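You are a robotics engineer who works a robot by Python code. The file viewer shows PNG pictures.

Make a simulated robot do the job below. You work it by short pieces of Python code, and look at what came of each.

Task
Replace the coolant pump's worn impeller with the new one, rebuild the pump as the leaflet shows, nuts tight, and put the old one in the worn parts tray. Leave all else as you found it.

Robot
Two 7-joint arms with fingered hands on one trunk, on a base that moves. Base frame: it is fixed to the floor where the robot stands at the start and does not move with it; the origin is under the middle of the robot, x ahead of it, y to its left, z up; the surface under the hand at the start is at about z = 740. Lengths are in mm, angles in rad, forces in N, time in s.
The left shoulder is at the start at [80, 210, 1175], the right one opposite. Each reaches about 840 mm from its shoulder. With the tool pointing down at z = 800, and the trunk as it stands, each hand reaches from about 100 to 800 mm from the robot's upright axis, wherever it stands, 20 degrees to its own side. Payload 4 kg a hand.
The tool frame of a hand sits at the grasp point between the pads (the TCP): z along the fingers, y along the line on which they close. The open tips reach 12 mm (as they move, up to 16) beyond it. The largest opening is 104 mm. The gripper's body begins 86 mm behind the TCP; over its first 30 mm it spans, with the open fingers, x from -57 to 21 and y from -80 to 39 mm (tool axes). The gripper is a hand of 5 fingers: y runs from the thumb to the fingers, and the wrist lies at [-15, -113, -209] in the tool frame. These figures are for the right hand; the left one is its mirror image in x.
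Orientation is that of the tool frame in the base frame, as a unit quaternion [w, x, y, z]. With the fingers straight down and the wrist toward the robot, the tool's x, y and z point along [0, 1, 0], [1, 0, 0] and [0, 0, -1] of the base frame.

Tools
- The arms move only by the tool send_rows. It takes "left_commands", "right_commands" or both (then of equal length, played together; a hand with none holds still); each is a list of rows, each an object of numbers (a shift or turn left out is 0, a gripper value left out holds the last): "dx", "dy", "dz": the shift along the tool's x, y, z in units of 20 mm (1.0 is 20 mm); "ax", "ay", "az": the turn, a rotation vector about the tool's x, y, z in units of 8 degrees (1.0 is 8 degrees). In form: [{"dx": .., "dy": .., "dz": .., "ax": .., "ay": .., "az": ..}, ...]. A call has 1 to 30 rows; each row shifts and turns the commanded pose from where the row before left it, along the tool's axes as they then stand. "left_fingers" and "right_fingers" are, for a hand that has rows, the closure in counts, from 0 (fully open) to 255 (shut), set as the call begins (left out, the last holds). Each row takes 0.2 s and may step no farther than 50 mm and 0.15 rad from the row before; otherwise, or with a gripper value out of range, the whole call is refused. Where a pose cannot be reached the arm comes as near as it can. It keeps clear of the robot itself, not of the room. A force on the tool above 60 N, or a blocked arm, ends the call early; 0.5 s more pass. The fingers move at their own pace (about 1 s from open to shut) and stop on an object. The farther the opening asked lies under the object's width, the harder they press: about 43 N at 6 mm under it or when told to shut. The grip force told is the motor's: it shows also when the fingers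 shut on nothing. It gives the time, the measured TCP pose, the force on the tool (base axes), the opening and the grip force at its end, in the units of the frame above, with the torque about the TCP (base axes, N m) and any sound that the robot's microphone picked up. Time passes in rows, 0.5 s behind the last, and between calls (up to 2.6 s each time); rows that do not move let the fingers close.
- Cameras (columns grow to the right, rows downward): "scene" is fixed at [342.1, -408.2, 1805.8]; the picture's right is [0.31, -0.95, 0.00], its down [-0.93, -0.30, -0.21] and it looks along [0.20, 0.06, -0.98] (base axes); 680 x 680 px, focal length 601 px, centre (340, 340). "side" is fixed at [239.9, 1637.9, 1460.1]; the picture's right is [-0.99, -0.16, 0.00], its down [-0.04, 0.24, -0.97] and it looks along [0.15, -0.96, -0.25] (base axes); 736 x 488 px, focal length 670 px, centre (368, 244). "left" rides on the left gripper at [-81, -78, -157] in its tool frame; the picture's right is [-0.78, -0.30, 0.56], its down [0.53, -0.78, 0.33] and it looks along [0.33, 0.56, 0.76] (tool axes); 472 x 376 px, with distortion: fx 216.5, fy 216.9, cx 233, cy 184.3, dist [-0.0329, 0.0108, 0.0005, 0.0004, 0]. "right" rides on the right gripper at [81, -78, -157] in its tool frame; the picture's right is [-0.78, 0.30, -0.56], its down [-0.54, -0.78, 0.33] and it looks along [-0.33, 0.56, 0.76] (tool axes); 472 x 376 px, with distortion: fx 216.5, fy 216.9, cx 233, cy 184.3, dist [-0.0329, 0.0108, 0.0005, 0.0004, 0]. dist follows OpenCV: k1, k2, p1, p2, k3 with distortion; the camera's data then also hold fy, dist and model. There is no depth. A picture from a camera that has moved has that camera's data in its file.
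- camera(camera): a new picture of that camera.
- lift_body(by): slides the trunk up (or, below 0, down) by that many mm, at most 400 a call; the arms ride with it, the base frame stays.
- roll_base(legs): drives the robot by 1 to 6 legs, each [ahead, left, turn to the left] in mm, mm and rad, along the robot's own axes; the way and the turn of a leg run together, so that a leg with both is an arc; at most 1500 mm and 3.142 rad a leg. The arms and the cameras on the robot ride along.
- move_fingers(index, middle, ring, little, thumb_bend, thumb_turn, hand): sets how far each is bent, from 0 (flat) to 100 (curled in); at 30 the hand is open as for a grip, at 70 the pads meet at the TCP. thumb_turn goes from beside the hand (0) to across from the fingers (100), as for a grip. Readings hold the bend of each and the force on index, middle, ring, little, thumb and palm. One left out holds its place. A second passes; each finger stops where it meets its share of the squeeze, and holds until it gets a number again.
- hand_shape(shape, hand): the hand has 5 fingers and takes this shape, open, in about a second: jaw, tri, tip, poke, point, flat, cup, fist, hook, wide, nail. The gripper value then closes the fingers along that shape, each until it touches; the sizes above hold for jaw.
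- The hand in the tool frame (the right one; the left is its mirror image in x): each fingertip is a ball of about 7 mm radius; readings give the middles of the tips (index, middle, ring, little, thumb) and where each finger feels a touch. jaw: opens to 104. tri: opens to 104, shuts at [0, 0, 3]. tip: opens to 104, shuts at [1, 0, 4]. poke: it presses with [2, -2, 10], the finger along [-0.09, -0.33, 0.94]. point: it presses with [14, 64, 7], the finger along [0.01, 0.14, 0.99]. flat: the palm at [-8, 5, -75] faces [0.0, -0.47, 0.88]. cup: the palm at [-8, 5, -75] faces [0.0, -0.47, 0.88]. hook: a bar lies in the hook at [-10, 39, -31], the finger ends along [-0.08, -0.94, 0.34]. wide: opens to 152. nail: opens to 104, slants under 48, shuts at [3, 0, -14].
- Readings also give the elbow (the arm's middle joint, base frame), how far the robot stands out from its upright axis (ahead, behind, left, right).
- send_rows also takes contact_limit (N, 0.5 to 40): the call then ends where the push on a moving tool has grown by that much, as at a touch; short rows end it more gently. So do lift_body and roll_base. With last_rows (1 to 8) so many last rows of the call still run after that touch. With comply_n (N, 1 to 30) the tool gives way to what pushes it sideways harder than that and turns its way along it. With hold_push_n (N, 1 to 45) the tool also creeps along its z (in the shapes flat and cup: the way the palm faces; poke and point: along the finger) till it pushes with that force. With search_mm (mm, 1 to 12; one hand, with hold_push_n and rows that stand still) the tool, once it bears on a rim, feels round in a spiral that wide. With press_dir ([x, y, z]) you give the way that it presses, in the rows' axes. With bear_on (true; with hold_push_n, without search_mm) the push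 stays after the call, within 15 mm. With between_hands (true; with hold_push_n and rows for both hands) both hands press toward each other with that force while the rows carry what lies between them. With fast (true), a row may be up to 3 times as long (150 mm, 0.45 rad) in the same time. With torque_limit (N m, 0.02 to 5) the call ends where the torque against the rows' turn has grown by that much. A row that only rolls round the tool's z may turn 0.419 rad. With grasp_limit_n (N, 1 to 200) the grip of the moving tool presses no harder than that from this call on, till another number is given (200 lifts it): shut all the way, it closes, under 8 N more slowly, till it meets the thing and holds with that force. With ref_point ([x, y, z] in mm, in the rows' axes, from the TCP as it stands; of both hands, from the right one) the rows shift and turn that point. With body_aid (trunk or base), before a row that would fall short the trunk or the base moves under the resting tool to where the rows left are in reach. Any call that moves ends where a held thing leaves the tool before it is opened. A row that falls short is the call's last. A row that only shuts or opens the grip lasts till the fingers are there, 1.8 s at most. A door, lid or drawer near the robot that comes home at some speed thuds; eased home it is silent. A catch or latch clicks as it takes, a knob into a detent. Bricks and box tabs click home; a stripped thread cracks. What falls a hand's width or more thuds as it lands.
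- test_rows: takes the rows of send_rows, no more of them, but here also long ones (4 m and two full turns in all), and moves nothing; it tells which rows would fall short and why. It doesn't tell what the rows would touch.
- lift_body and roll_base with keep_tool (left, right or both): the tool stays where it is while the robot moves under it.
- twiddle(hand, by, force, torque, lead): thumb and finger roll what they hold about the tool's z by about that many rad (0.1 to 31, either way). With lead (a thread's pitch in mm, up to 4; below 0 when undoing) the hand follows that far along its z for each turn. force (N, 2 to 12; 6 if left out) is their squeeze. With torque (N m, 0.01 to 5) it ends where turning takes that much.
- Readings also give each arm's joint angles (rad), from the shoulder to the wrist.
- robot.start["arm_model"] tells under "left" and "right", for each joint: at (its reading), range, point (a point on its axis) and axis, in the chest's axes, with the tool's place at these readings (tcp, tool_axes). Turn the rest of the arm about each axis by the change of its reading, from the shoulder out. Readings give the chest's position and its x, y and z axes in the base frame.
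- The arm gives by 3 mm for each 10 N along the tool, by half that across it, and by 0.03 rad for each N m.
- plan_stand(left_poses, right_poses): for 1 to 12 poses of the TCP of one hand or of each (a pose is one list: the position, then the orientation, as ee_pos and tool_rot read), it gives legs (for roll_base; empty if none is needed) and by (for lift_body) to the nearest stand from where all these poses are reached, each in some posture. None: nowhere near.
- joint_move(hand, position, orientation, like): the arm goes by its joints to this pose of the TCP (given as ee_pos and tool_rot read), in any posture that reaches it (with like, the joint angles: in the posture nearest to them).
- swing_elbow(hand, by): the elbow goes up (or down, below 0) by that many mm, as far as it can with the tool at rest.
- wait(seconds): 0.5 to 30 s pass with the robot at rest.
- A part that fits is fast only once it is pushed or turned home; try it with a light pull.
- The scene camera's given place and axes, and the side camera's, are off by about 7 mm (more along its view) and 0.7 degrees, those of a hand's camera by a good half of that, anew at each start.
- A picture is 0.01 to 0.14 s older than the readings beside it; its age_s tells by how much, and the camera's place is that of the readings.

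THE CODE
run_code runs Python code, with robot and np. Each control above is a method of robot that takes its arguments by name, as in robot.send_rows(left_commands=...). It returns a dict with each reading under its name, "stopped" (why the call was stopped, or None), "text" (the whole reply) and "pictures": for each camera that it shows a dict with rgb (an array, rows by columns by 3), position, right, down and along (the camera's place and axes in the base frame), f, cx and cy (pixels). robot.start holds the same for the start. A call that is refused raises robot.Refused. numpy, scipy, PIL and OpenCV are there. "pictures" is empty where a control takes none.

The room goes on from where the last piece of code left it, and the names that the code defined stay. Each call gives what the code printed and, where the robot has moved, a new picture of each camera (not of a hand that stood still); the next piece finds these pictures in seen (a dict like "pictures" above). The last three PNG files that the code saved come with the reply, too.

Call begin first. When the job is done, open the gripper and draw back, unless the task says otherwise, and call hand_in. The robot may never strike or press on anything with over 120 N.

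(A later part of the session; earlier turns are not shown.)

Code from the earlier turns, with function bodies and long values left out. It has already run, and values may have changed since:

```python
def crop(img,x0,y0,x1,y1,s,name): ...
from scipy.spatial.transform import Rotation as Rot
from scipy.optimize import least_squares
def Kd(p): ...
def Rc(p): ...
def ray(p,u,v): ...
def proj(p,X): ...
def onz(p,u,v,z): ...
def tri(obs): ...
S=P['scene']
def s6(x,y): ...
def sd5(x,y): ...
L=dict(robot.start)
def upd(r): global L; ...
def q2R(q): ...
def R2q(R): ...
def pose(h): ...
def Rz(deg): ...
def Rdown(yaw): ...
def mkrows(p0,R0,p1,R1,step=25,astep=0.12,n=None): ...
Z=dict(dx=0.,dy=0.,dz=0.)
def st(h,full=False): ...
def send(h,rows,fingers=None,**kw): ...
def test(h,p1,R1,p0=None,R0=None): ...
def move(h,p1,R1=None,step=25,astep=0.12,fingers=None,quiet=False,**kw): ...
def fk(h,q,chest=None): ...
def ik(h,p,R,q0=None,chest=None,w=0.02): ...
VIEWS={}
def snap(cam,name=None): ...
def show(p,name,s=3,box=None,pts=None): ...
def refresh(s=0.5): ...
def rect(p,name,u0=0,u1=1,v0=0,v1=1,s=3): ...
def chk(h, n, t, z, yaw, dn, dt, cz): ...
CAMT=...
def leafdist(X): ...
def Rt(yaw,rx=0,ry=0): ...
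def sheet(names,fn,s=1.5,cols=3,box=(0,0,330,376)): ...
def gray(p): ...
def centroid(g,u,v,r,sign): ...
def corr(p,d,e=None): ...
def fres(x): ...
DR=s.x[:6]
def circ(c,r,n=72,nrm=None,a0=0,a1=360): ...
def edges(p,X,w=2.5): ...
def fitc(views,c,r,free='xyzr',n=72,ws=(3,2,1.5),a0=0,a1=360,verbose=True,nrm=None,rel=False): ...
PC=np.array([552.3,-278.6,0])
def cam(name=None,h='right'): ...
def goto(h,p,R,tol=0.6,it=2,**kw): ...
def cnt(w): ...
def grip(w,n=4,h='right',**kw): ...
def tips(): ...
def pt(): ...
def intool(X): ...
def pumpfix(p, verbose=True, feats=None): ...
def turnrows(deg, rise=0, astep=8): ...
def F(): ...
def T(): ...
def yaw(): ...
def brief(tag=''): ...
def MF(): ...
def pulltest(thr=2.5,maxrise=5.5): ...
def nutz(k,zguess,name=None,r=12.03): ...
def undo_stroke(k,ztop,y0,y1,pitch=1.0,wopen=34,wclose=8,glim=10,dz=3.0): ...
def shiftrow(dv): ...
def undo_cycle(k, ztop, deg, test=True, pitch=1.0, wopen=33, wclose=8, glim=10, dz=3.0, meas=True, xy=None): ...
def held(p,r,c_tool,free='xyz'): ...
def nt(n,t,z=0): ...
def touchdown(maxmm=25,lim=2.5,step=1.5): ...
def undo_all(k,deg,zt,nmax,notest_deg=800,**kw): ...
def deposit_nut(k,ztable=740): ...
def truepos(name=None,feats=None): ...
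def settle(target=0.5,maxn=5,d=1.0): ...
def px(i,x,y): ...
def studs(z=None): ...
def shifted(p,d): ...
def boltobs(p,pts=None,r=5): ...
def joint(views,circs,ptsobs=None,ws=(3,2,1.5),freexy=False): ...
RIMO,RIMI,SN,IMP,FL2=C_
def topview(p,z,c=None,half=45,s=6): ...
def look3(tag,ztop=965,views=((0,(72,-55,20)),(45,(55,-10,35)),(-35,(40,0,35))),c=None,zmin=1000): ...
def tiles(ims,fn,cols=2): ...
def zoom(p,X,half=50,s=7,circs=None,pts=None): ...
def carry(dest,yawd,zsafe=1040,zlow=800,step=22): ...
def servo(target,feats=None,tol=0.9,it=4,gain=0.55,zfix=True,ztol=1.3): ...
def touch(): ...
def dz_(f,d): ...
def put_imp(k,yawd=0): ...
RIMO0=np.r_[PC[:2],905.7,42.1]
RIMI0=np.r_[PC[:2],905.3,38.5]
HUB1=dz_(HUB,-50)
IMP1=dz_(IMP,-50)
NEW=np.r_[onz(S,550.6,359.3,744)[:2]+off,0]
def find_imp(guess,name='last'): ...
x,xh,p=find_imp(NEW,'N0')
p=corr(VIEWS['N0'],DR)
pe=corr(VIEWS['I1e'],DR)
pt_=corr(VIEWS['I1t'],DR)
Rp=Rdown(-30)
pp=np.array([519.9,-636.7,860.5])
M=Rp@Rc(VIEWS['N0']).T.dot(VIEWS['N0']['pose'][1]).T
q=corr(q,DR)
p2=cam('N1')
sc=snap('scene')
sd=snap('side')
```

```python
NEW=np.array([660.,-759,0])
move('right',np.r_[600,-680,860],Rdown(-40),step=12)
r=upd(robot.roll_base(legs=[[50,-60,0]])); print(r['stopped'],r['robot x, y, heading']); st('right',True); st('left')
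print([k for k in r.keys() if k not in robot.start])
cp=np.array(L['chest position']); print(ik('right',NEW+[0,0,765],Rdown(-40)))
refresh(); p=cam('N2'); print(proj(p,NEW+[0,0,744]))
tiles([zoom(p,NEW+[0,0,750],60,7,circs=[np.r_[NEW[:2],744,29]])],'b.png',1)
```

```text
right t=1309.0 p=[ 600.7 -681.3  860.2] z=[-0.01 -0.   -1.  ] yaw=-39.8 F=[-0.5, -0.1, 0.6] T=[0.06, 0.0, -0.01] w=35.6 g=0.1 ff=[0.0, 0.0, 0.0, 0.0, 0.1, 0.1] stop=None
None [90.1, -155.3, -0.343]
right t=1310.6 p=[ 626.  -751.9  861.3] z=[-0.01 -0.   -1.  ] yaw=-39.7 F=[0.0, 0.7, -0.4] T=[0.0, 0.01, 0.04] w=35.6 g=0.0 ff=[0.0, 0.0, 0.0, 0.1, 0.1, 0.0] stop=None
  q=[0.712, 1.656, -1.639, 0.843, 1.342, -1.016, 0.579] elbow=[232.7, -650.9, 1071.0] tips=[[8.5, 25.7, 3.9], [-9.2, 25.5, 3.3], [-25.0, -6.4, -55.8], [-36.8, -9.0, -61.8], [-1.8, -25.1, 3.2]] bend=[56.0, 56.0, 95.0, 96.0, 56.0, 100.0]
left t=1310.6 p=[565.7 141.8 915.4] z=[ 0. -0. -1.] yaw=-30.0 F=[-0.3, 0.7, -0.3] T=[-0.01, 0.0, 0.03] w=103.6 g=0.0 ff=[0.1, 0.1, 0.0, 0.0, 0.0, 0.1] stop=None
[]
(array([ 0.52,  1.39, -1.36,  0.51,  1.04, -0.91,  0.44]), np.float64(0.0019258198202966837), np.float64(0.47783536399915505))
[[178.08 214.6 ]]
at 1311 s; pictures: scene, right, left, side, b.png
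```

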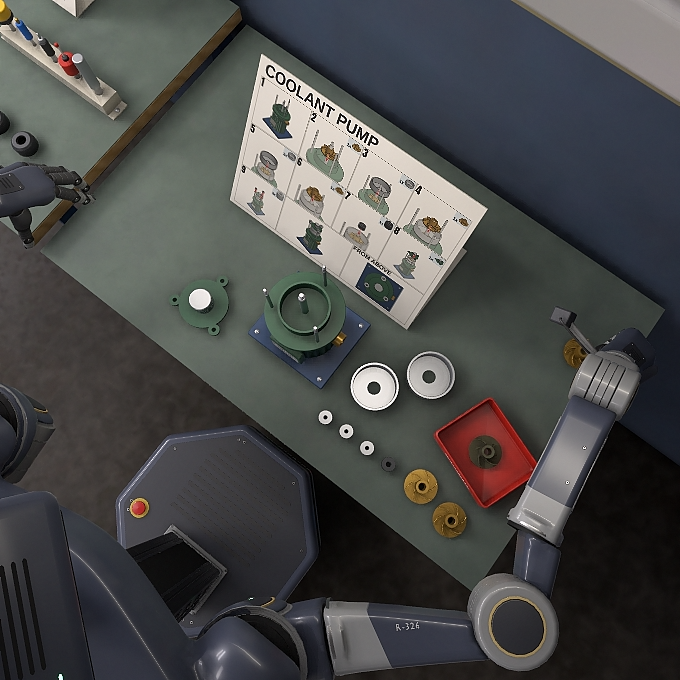

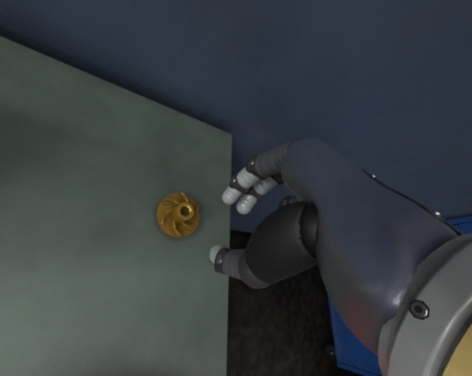

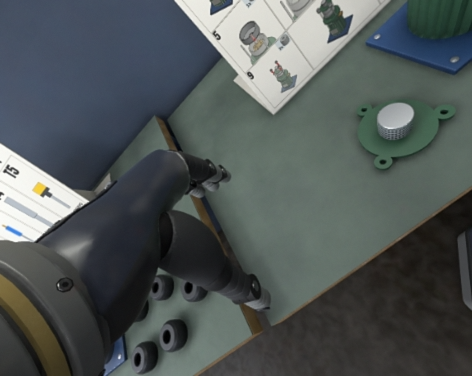

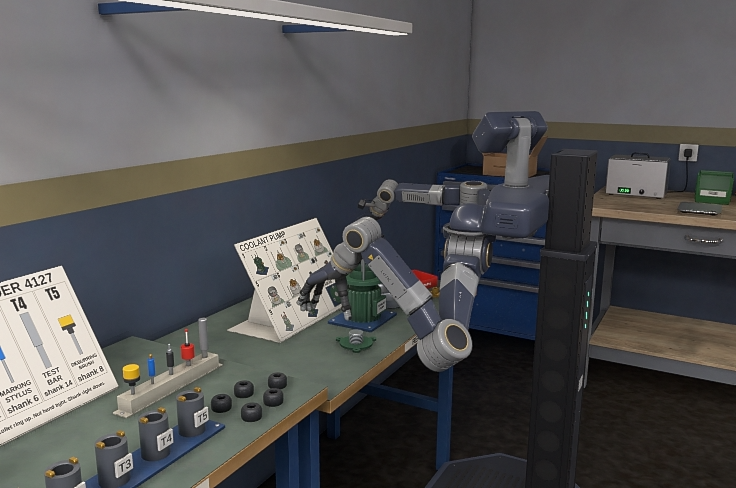

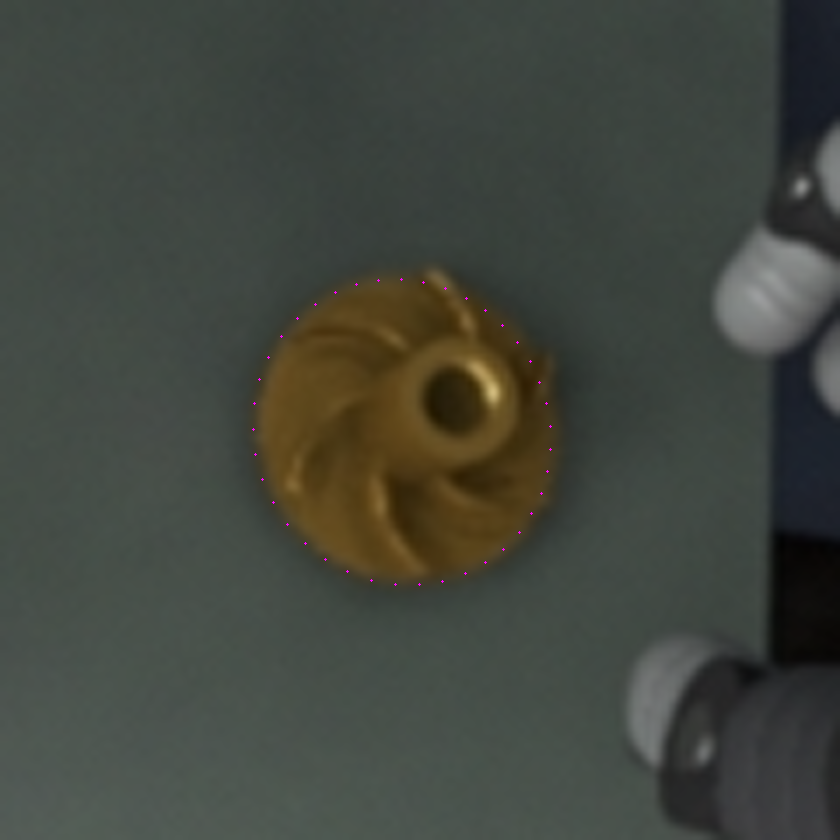

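```python
def upd(r):
    global L
    L.update({k:v for k,v in r.items() if k not in('pictures',)})
    for l in r['text'].split('\n'):
        if any(w in l.lower() for w in('sound','heard','click','thud','crack','micro')): print('  !!',l)
    return r
def pick_imp(k,guess,yawd):
    r=move('right',np.r_[guess[:2],830],Rdown(yawd),step=10,contact_limit=4,quiet=True)
    r=move('right',np.r_[guess[:2],792],Rdown(yawd),step=6,contact_limit=3,quiet=True); refresh()
    if r['stopped']: return False
    x,xh,p=find_imp(guess,k+'p0'); c=(x[:2]+xh[:2])/2
    tiles([zoom(p,xh[:3],50,7,circs=[x,xh])],'a.png',1)
    if np.linalg.norm(x[:2]-xh[:2])>1.5 or np.linalg.norm(c-guess[:2])>7: print('fit doubtful'); return False
    r=move('right',np.r_[c,765.2],Rdown(yawd),step=3,contact_limit=2.5,quiet=True); refresh(); brief('at hub')
    x,xh,p=find_imp(c,k+'p1'); print('hub in tool',intool(xh[:3]))
    e=np.r_[(x[:2]+xh[:2])/2,765.2]-pose('right')[0]
    if np.linalg.norm(e)>1.5: send('right',[shiftrow(e*0.7),Z,Z]); brief('corr')
    send('right',[Z]*6,fingers=cnt(6),grasp_limit_n=10); brief('grip'); touch()
    send('right',[dict(dz=-0.15)]*4+[dict(dz=-0.4)]*5+[Z]*3); brief('up')
    p2=cam(k+'p2'); tiles([zoom(p,xh[:3],50,7,circs=[x,xh]),zoom(p2,pose('right')[0]-[0,0,10],50,7)],'a.png',2)
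    return True
grip(34,4)
pick_imp('N',NEW,-40)
```

```text
fit [ 661.93 -759.78  744.     29.04] med 0.2 n 57
fit [ 661.96 -760.21  765.     11.08] med 0.08 n 49
at hub p=[ 662.3 -760.3  766.9] yaw=-40 F=[-0.7 -0.1 -0.1] T=[-0.03 -0.02 -0.01] w=33.9 mid=[ 4.  -0.8  3.5] ff=(0.0, 0.0)  
fit [ 660.3  -759.87  744.     29.04] med 0.24 n 49
fit [ 660.44 -761.    765.     11.08] med 0.05 n 45
hub in tool [-1.73 -0.97  1.91]
corr p=[ 660.5 -761.1  765.3] yaw=-40 F=[-0.6  0.8  0. ] T=[0.   0.   0.01] w=33.9 mid=[ 4.  -0.8  3.5] ff=(0.0, 0.0)  
grip p=[ 660.9 -760.7  765.9] yaw=-40 F=[-0.6  0.   0. ] T=[ 0.01 -0.01  0.01] w=16.0 mid=[4.7 0.  2.8] ff=(4.2, 7.3)  
['right_touch: [[6.1, 11.6, 4.7], [-5.1, 10.3, 3.4], -, -, [-0.1, -8.5, 2.9]]']
up p=[ 660.1 -760.1  818.3] yaw=-40 F=[-0.1  0.7 -1.7] T=[ 0.01 -0.02  0.01] w=15.9 mid=[4.7 0.  2.8] ff=(4.3, 7.2)
at 1325 s; pictures: scene, right, side, a.png
```

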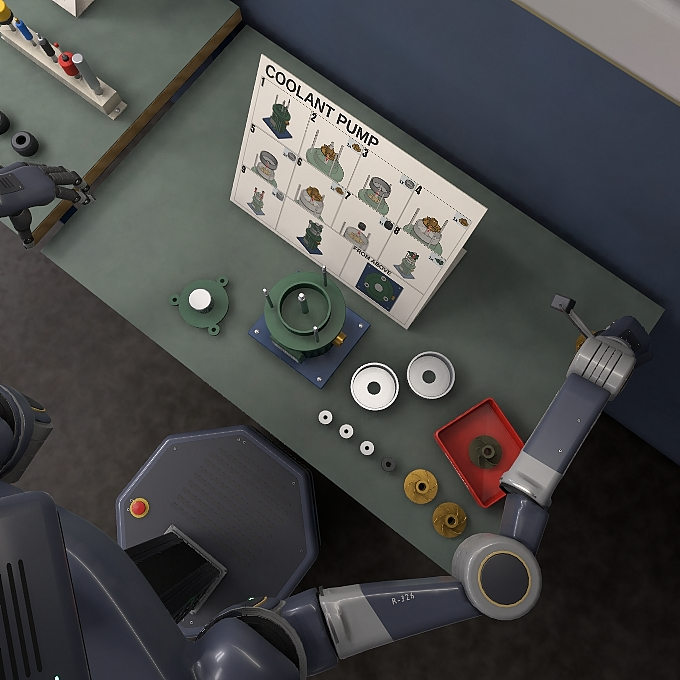

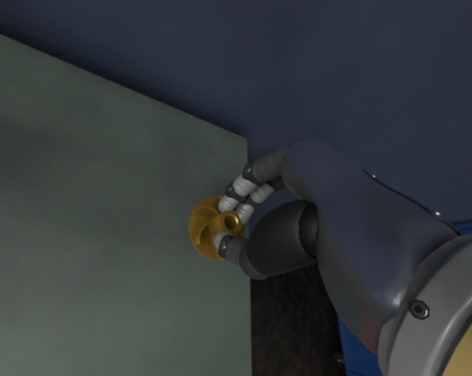

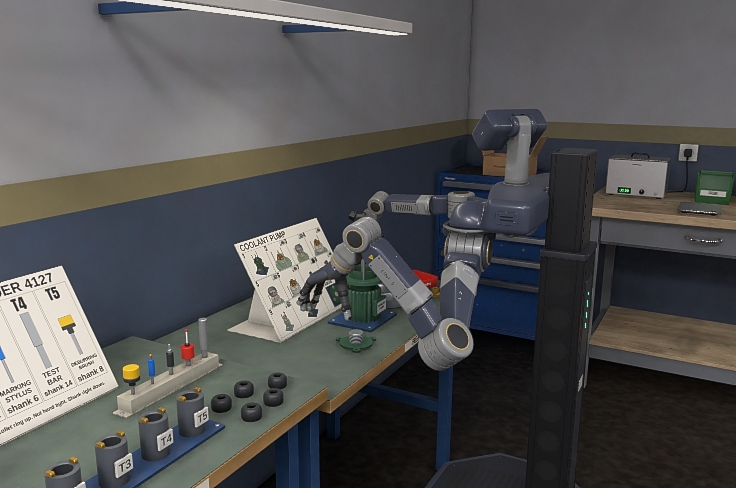

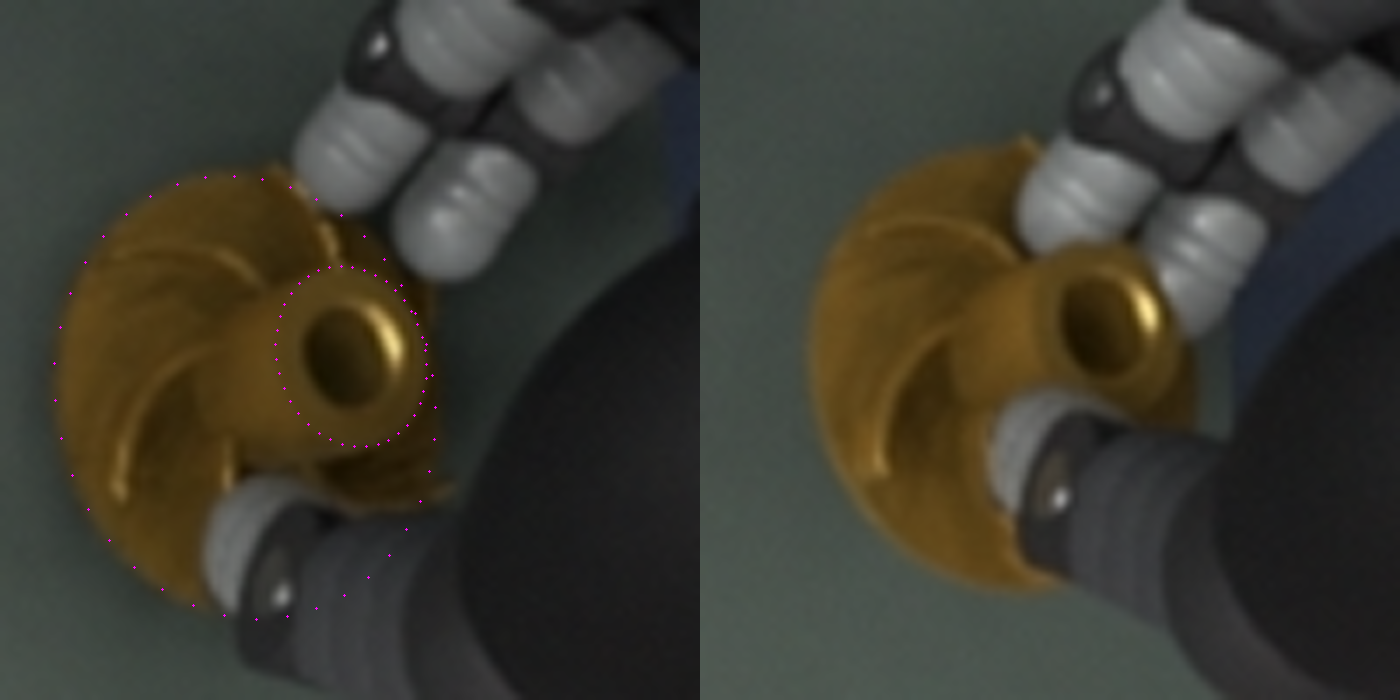

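```python
move('right',np.r_[570,-700,850],Rdown(-20),step=15)
r=upd(robot.lift_body(by=218)); print(r['stopped'])
r=upd(robot.roll_base(legs=[[-50,60,0.005]])); print(r['stopped'],r['robot x, y, heading'],r['chest position']); st('right'); st('left')
move('right',PC+[0,0,1040],Rdown(13),step=20); refresh()
def heldfit(p,circs,c0,verbose=True,tilt=True,prior=(3,3,2,0.06),ws=(4,3,2,1.5),n=72):
    # circs: list of (depth below reference along part axis, radius); pose in tool frame
    a,R=p['pose']; a=a+p.get('d',0)
    x=np.r_[c0,0,0].astype(float); x0=x.copy()
    def pts(x,d,r):
        Rr=Rot.from_rotvec([x[3],x[4],0]).as_matrix()
        return a+(x[:3]+circ([0,0,d],r,n)@Rr.T)@R.T
    for w in ws:
        ed=[edges(p,pts(x,*c),w) for c in circs]
        def f(y):
            return np.concatenate([(((proj(p,pts(y,*c))-e[0])*e[1]).sum(1)*np.sqrt(np.minimum(e[3],40)/40))[e[2]] for c,e in zip(circs,ed)]+[0.3*(y-x0)/np.array([prior[0],prior[1],prior[2],prior[3] if tilt else 1e-4,prior[3] if tilt else 1e-4])])
        s=least_squares(f,x,loss='cauchy',f_scale=0.35); x=s.x
    ax=Rot.from_rotvec([x[3],x[4],0]).as_matrix()[:,2]
    if verbose: print('held: c',x[:3],'tilt deg',np.degrees(x[3:]),'med',round(float(np.median(abs(s.fun))),2))
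    return x[:3],ax,np.vstack([pts(x,*c)[::2] for c in circs])
IMPC=[(0,11.08),(0,7.0),(21,29.04)]
FEATS=[RIMO0,RIMI0,FL2]
p=pumpfix(cam('N3')); c,ax,pts=heldfit(p,IMPC,(0,0.5,0.5))
tiles([zoom(p,pose('right')[0]-[0,0,30],70,7,circs=FEATS,pts=np.vstack([pts,studs(971.3)]))],'a.png',1)
```

```text
right t=1326.6 p=[ 569.5 -702.1  849.5] z=[ 0.  0. -1.] yaw=-19.8 F=[0.6, -0.8, -0.6] T=[0.03, -0.03, 0.0] w=15.9 g=10.6 ff=[4.3, 4.1, 0.1, 0.0, 7.1, 0.0] stop=None
None
None [64.9, -80.2, -0.337] [67.0, -79.6, 1272.6]
right t=1331.5 p=[ 543.5 -624.6 1067.9] z=[ 0. -0. -1.] yaw=-19.6 F=[-0.4, -0.3, -1.4] T=[0.02, 0.02, -0.02] w=14.6 g=9.5 ff=[5.7, 4.4, 0.0, 0.1, 7.1, 0.1] stop=None
left t=1331.5 p=[ 536.1  217.7 1132.8] z=[ 0. -0. -1.] yaw=-29.6 F=[-0.3, -0.1, -1.6] T=[-0.02, 0.03, 0.01] w=103.6 g=0.0 ff=[0.1, 0.1, 0.0, 0.0, 0.0, 0.0] stop=None
right t=1335.7 p=[ 552.6 -279.4 1039.7] z=[ 0.  0. -1.] yaw=12.8 F=[0.8, 0.1, -1.0] T=[-0.04, 0.05, 0.02] w=15.2 g=9.4 ff=[6.2, 4.5, 0.0, 0.1, 7.3, 0.1] stop=None
camera shift [-0.65 -0.74  1.31]
held: c [ 1.96 -0.27 -5.3 ] tilt deg [2.84 0.99] med 0.21
at 1336 s; pictures: scene, right, left, side, a.png
```

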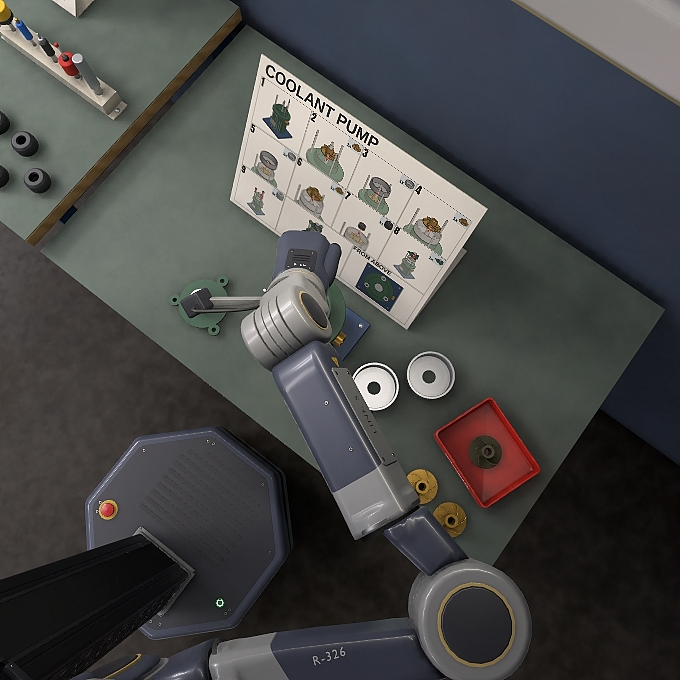

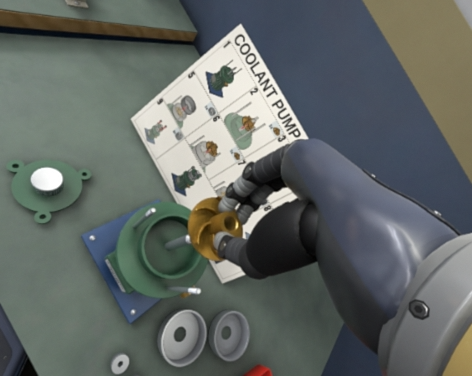

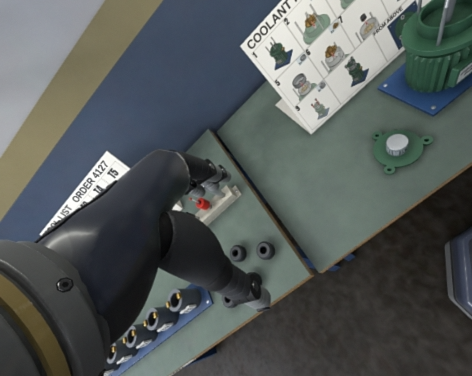

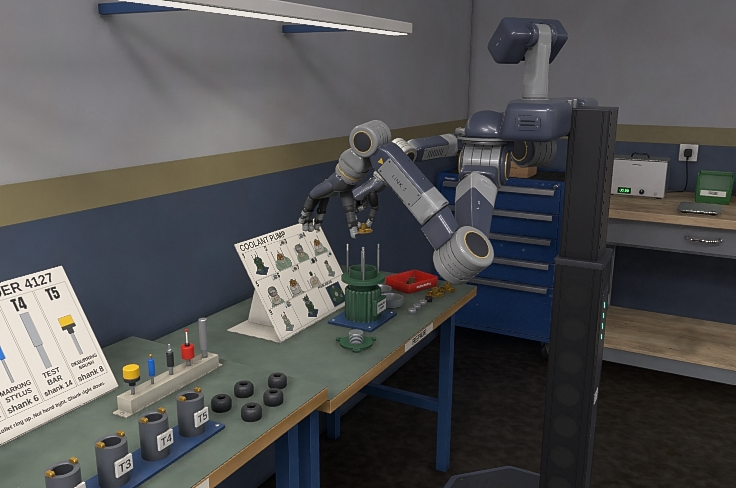

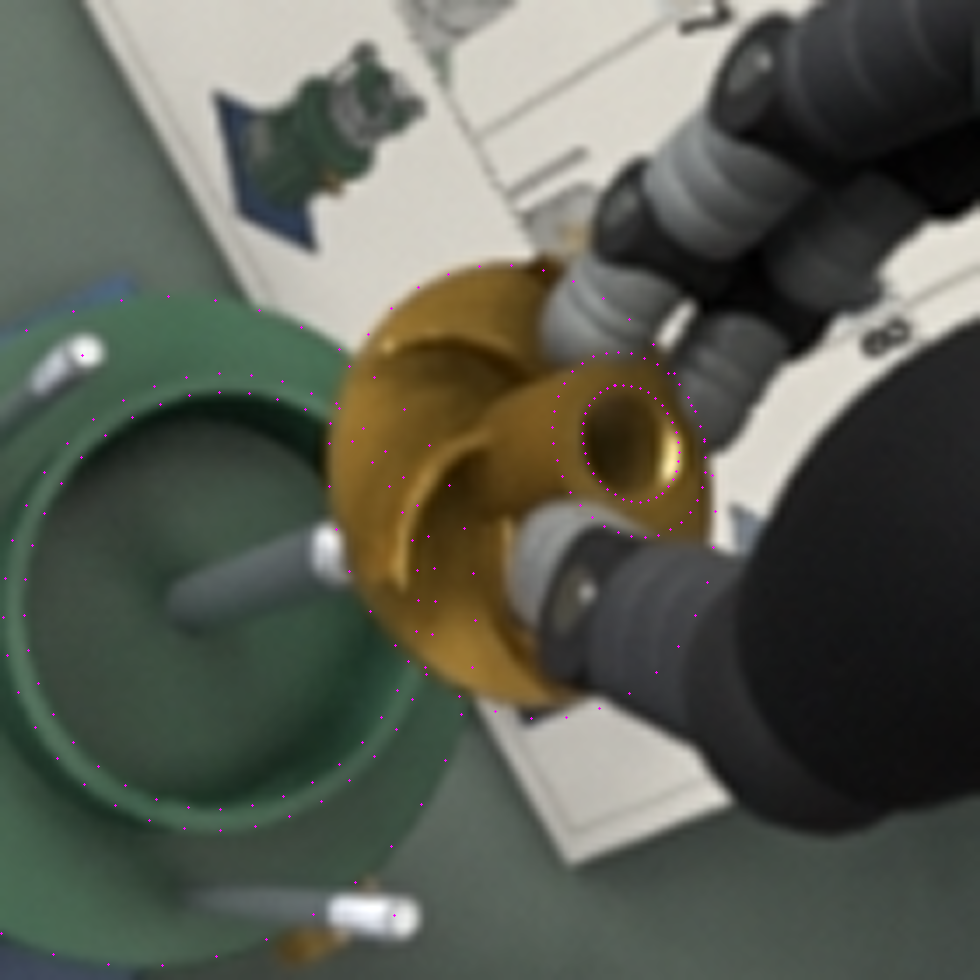

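```python
ims=[]
for n in('N3','Np2','I2l','I3l'):
    q=corr(VIEWS[n],DR); best=None
    print(n)
    for z0 in(-2,0.5):
        c,ax,pts=heldfit(q,IMPC,(0,0.5,z0),prior=(2,2,0.5,0.02),ws=(2.5,2,1.5))
    ims.append(zoom(q,q['pose'][0]-[0,0,10],45,7.5,pts=pts))
tiles(ims,'a.png',2)
```

```text
N3
held: c [ 1.93 -0.25 -5.24] tilt deg [2.78 0.98] med 0.23
held: c [ 1.88 -0.27 -5.18] tilt deg [2.68 1.07] med 0.24
Np2
held: c [-1.49  3.26  1.22] tilt deg [2.28 1.36] med 0.25
held: c [-1.43  3.19  1.06] tilt deg [2.3  1.57] med 0.29
I2l
held: c [ 2.2  -2.02 -5.28] tilt deg [ 3.04 -0.25] med 0.21
held: c [ 1.71 -1.62 -4.37] tilt deg [3.54 1.35] med 0.22
I3l
held: c [-0.53 -1.31 -5.01] tilt deg [ 0.67 -0.78] med 0.22
held: c [-0.77 -1.07 -4.49] tilt deg [1.44 0.07] med 0.25
at 1336 s; pictures: a.png
```

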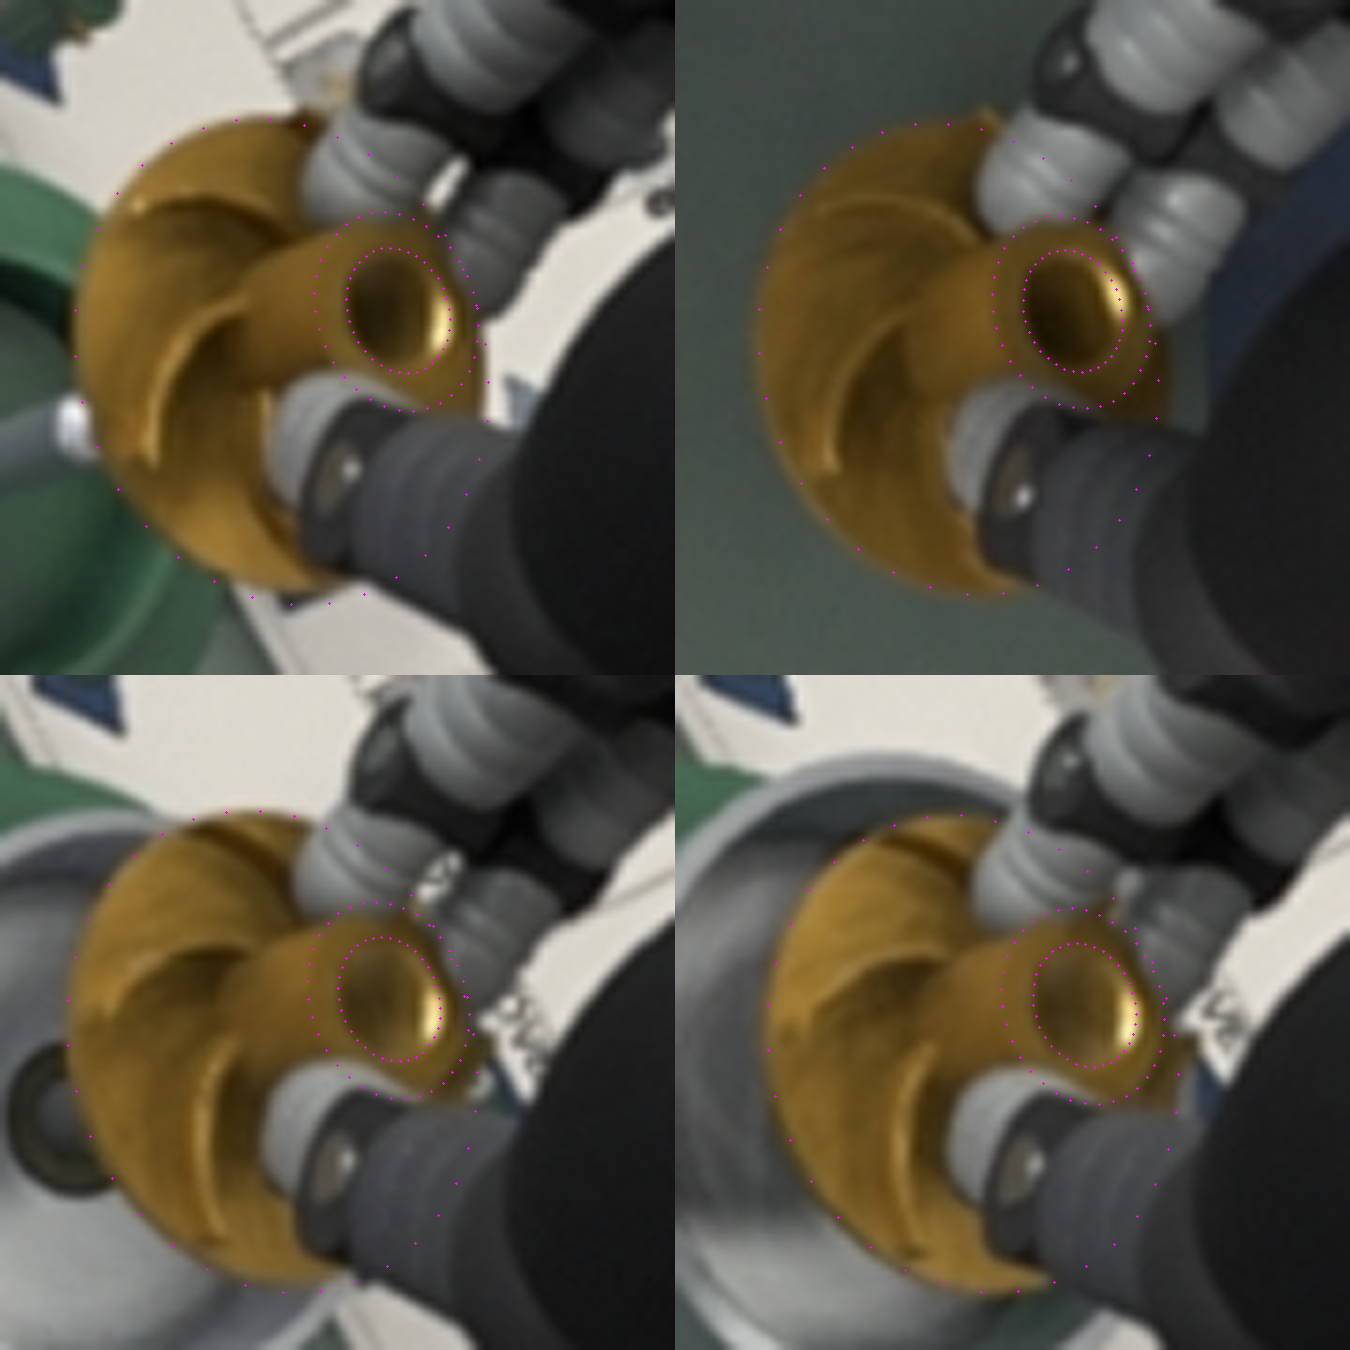

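```python
def aim(xy,ctool,z,yawd,feats=None,tol=1.1,it=4):
    R=Rdown(yawd); tg=np.r_[xy[:2],z]-np.r_[(R@np.r_[ctool,0])[:2],0]
    move('right',tg+[0,0,0],R,step=6,quiet=True,contact_limit=3); refresh()
    for i in range(it):
        tp,p=truepos('last',feats); e=tg-tp; e2=tg-pose('right')[0]
        print('  aim err cam',e,'reading',e2)
        e=0.6*e+0.4*e2
        if np.linalg.norm(e[:2])<tol or i==it-1: break
        e[2]=0; send('right',[shiftrow(e*0.7),Z,Z,Z])
    return p
def lower(mm,lim=2.5,step=1.5):
    n=int(np.ceil(mm/step)); r=None; d=mm/n
    while n>0:
        r=send('right',[dict(dz=d/20)]*min(n,30),contact_limit=lim); n-=30
        if r['stopped']: break
    s_=r['stopped']; send('right',[Z]*3); brief('lower '+('TOUCH' if s_ else 'free')); return bool(s_)
p=aim(PC,(0.3,0.9),1001,13)
t=lower(16)
if not t: t=lower(14)
if not t: t=lower(14)
p=pumpfix(cam('N4')); sd=snap('side')
tiles([zoom(p,pose('right')[0]-[0,0,20],60,6),zoom(sd,PC+[0,0,950],40,9)],'a.png',2)
```

```text
aim err cam [-1.   -0.54 -1.02] reading [-1.61  0.21 -0.4 ]
  aim err cam [-0.41 -0.34 -1.48] reading [-1.11  0.41 -0.5 ]
lower free p=[ 550.5 -281.1  985.5] yaw=13 F=[ 0.3  0.1 -1.6] T=[ 0.02 -0.02 -0.02] w=14.2 mid=[ 4.6 -1.   2.8] ff=(6.2, 7.7)  
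lower free p=[ 551.5 -280.   970.4] yaw=13 F=[ 1.2  0.6 -1.4] T=[ 0.   -0.03 -0.03] w=14.6 mid=[ 3.8 -1.1  3.3] ff=(6.9, 6.9)  
lower free p=[ 550.6 -279.6  958.3] yaw=13 F=[1.6 2.2 0.9] T=[ 0.02 -0.07  0.04] w=14.7 mid=[ 3.8 -1.1  3.3] ff=(8.0, 7.0)  
camera shift [ 0.88 -0.02  1.01]
at 1349 s; pictures: scene, right, side, a.png
```

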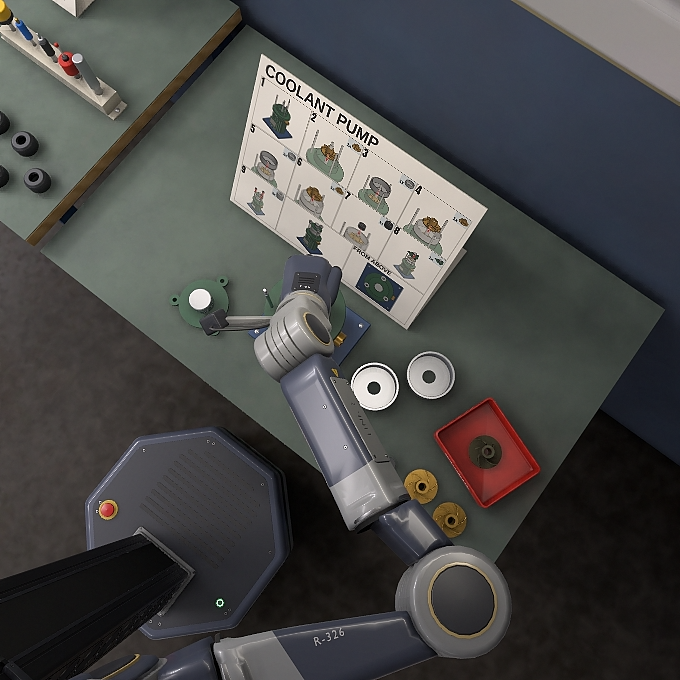

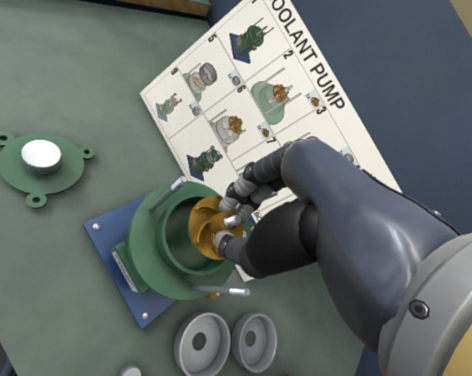

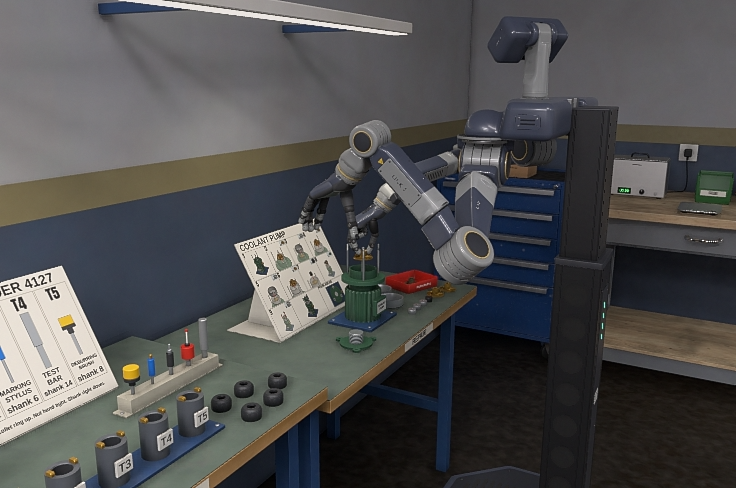

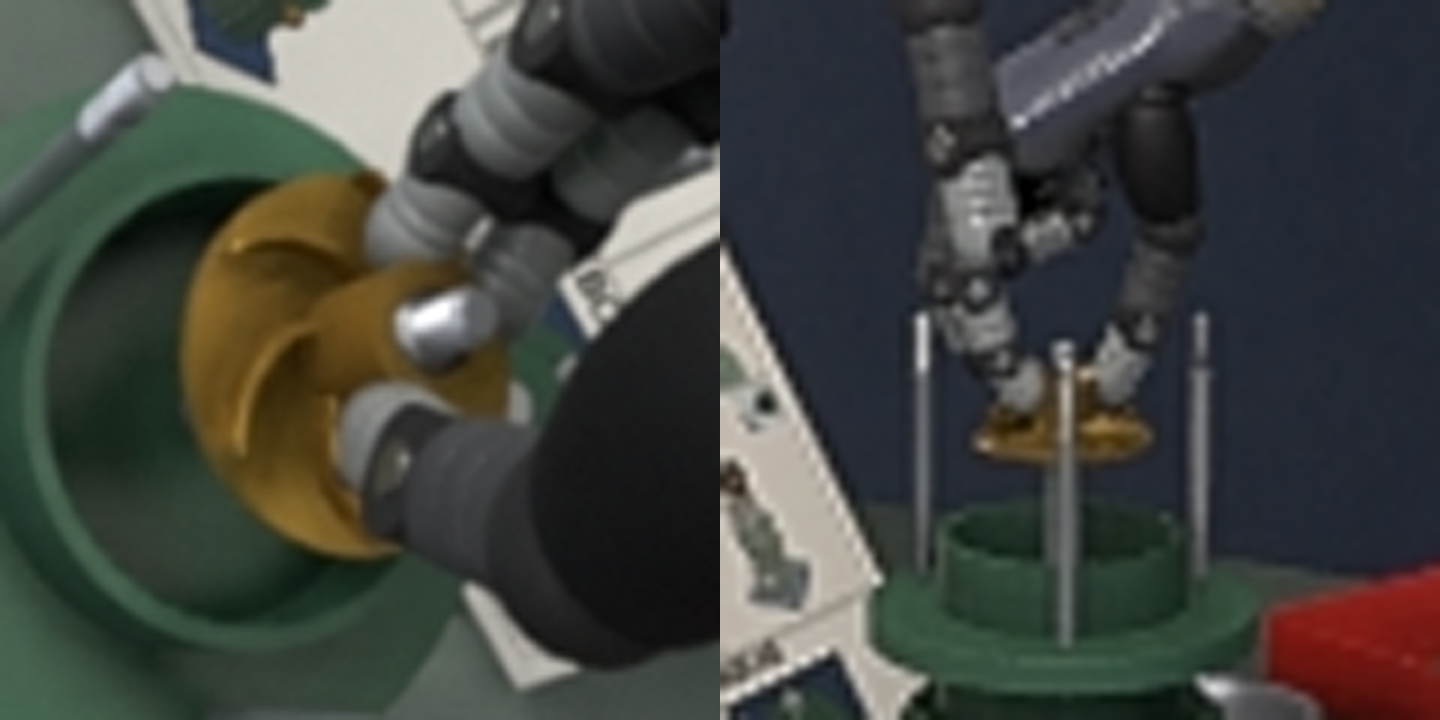

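```python
def relax(g=0.35,thr=0.9):
    f=MF().copy(); f[2]=0
    if np.linalg.norm(f)>thr: send('right',[shiftrow(np.clip(f*g,-1.5,1.5))]+[Z]*3)
def slide_to(zend,seg=14,lim=3):
    for i in range(12):
        relax(); z=pose('right')[0][2]
        t=lower(min(seg,z-zend+5),lim=lim,step=1.5 if z-zend>seg else 1.0)
        z=pose('right')[0][2]
        if t and z<zend+3: return True
        if z<zend-5: return False
    return False
print(slide_to(907.5))
settle(1.5,4,0.8); touch()
p=pumpfix(cam('N5')); sd=snap('side'); print(pose('right')[0]+p['d'])
tiles([zoom(p,pose('right')[0]-[0,0,5],60,6,circs=[HUB1,IMP1]),zoom(sd,PC+[0,0,950],40,9)],'a.png',2)
```

```text
lower free p=[ 553.6 -279.9  941.7] yaw=13 F=[ 1.   0.3 -0.7] T=[-0.01  0.   -0.01] w=14.9 mid=[ 4.2 -0.8  3. ] ff=(5.5, 6.9)  
lower free p=[ 552.  -279.7  929.6] yaw=13 F=[ 2.   0.4 -0.9] T=[ 0.    0.   -0.02] w=16.9 mid=[ 4.8 -0.8  2.8] ff=(7.6, 7.0)  
lower free p=[ 553.  -279.4  915.7] yaw=13 F=[-0.6 -0.2 -0.8] T=[-0.02  0.01  0.  ] w=16.7 mid=[ 4.4 -0.5  3.1] ff=(6.4, 7.6)  
lower TOUCH p=[ 551.6 -279.7  905.1] yaw=13 F=[ 1.2  0.5 -0.4] T=[-0.02  0.    0.04] w=16.9 mid=[ 4.4 -0.5  3.1] ff=(6.1, 7.3)  
True
settled p=[ 551.3 -279.9  904.9] yaw=13 F=[ 1.  -0.5  2.3] T=[-0.01 -0.01  0.03] w=15.1 mid=[ 4.4 -0.6  3.4] ff=(6.0, 6.9)  
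['right_touch: [[6.1, 9.9, 3.2], [-5.5, 10.0, 4.8], -, -, [-0.2, -8.6, 3.1]]']
camera shift [-0.13 -0.48  1.85]
[ 551.17 -280.38  906.75]
at 1366 s; pictures: scene, right, side, a.png
```

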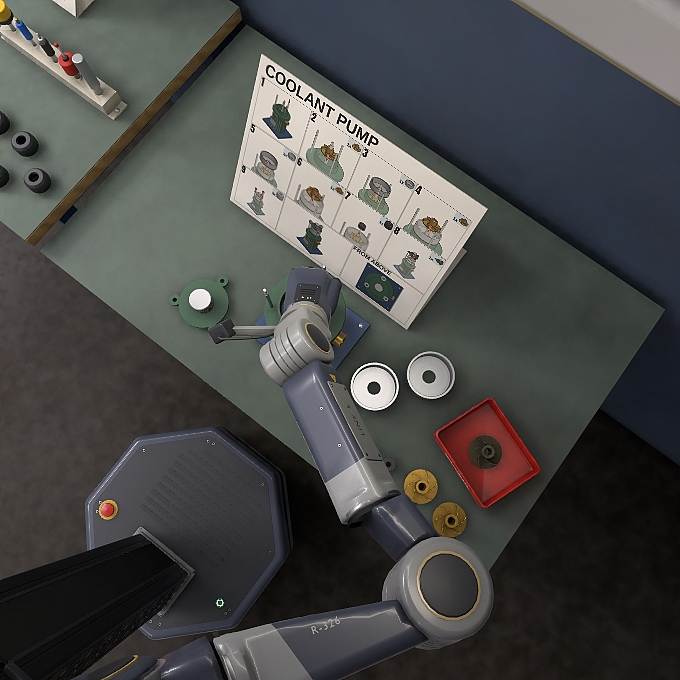

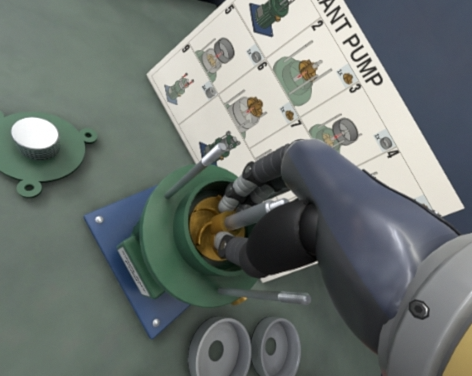

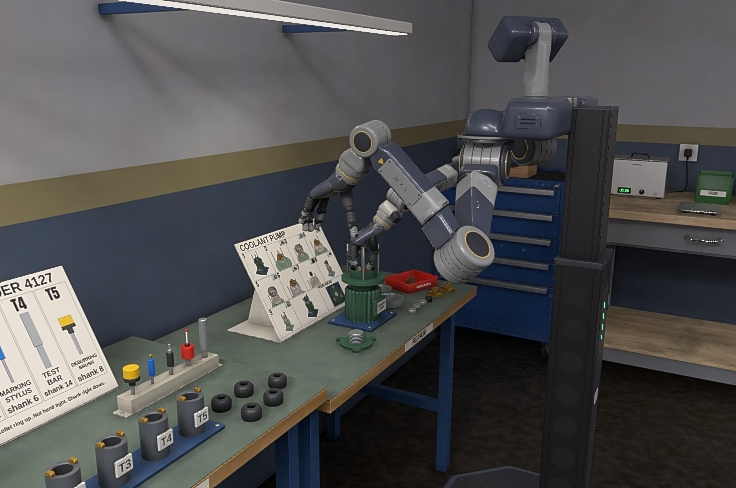

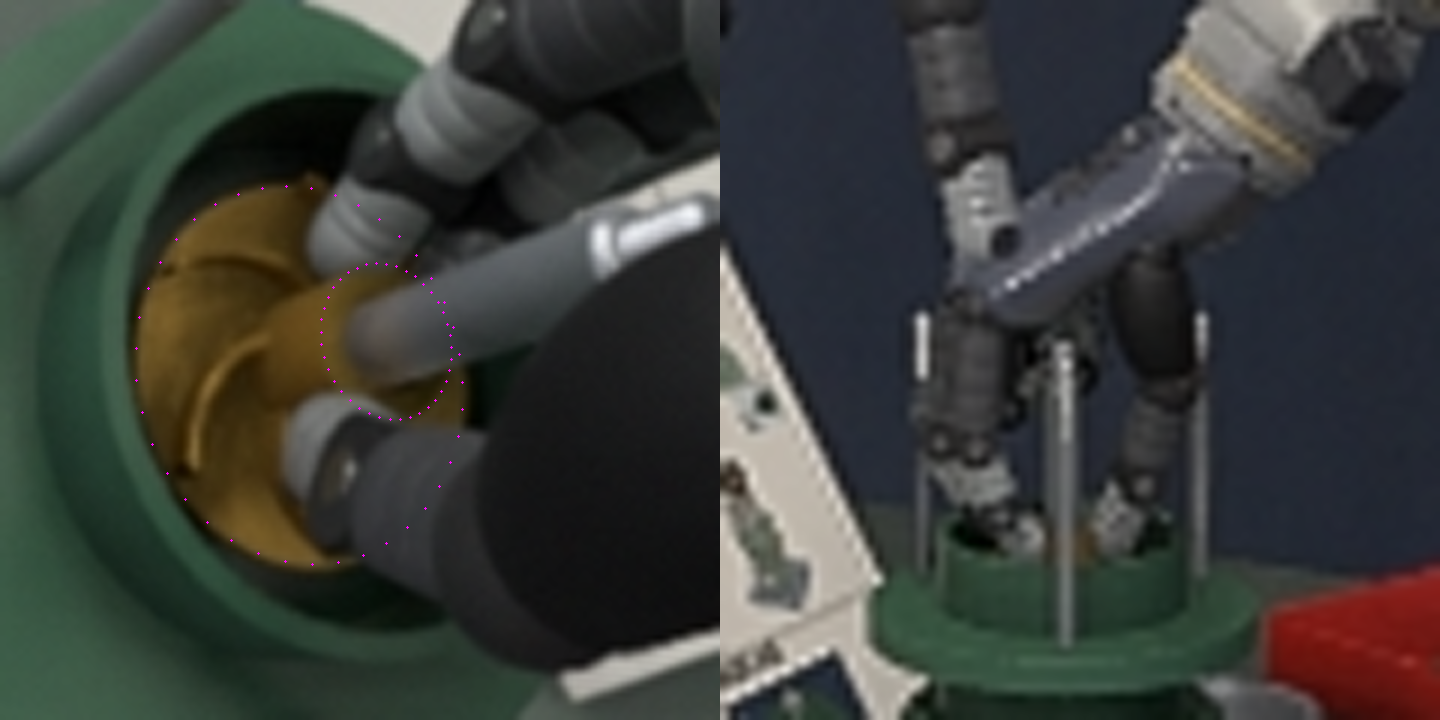

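```python
def withdraw(w,ztop=1000):
    send('right',[dict(dz=-0.03)]+[Z]*4,fingers=cnt(w)); brief('open')
    z=pose('right')[0][2]
    r=send('right',[dict(dz=-0.1)]*5,contact_limit=5)
    n=int(np.ceil((ztop-z-10)/4))
    if not r['stopped']: r=send('right',[dict(dz=-0.2)]*n,contact_limit=5)
    brief('up'); return not r['stopped']
if withdraw(28):
    V=look3('N6_',zmin=998,views=((0,(72,-55,20)),(45,(55,-10,35)),(-20,(15,15,35))))
    C_,V=joint(V,[RIMO0,RIMI0,HUB1,IMP1,FL2],freexy=True)
    tiles([zoom(q,PC+[0,0,895],45,7.8) for q in V],'a.png')
```

```text
open p=[ 550.6 -280.3  904.4] yaw=13 F=[-2.6  0.5  2.2] T=[-0.02 -0.07 -0.01] w=28.9 mid=[ 4.  -0.1  3.2] ff=(0.0, 0.0)  
up p=[ 552.5 -280.3 1002.2] yaw=13 F=[-0.7  0.6  0.3] T=[ 0.02 -0.01  0.  ] w=29.9 mid=[ 4.6 -0.6  3.1] ff=(0.0, 0.0)  
shifts [[-0.42 -0.77  1.02]
 [ 0.82  0.29 -0.27]
 [-0.09  0.49 -0.58]] bolts [0, 1, 3] studz 972.0
[[ 552.34 -278.9   905.46   41.81]
 [ 552.19 -278.75  905.86   38.21]
 [ 552.2  -278.83  907.54   11.08]
 [ 552.03 -278.83  887.58   29.01]
 [ 552.53 -278.67  881.06   65.31]]
at 1383 s; pictures: scene, right, side, a.png
```

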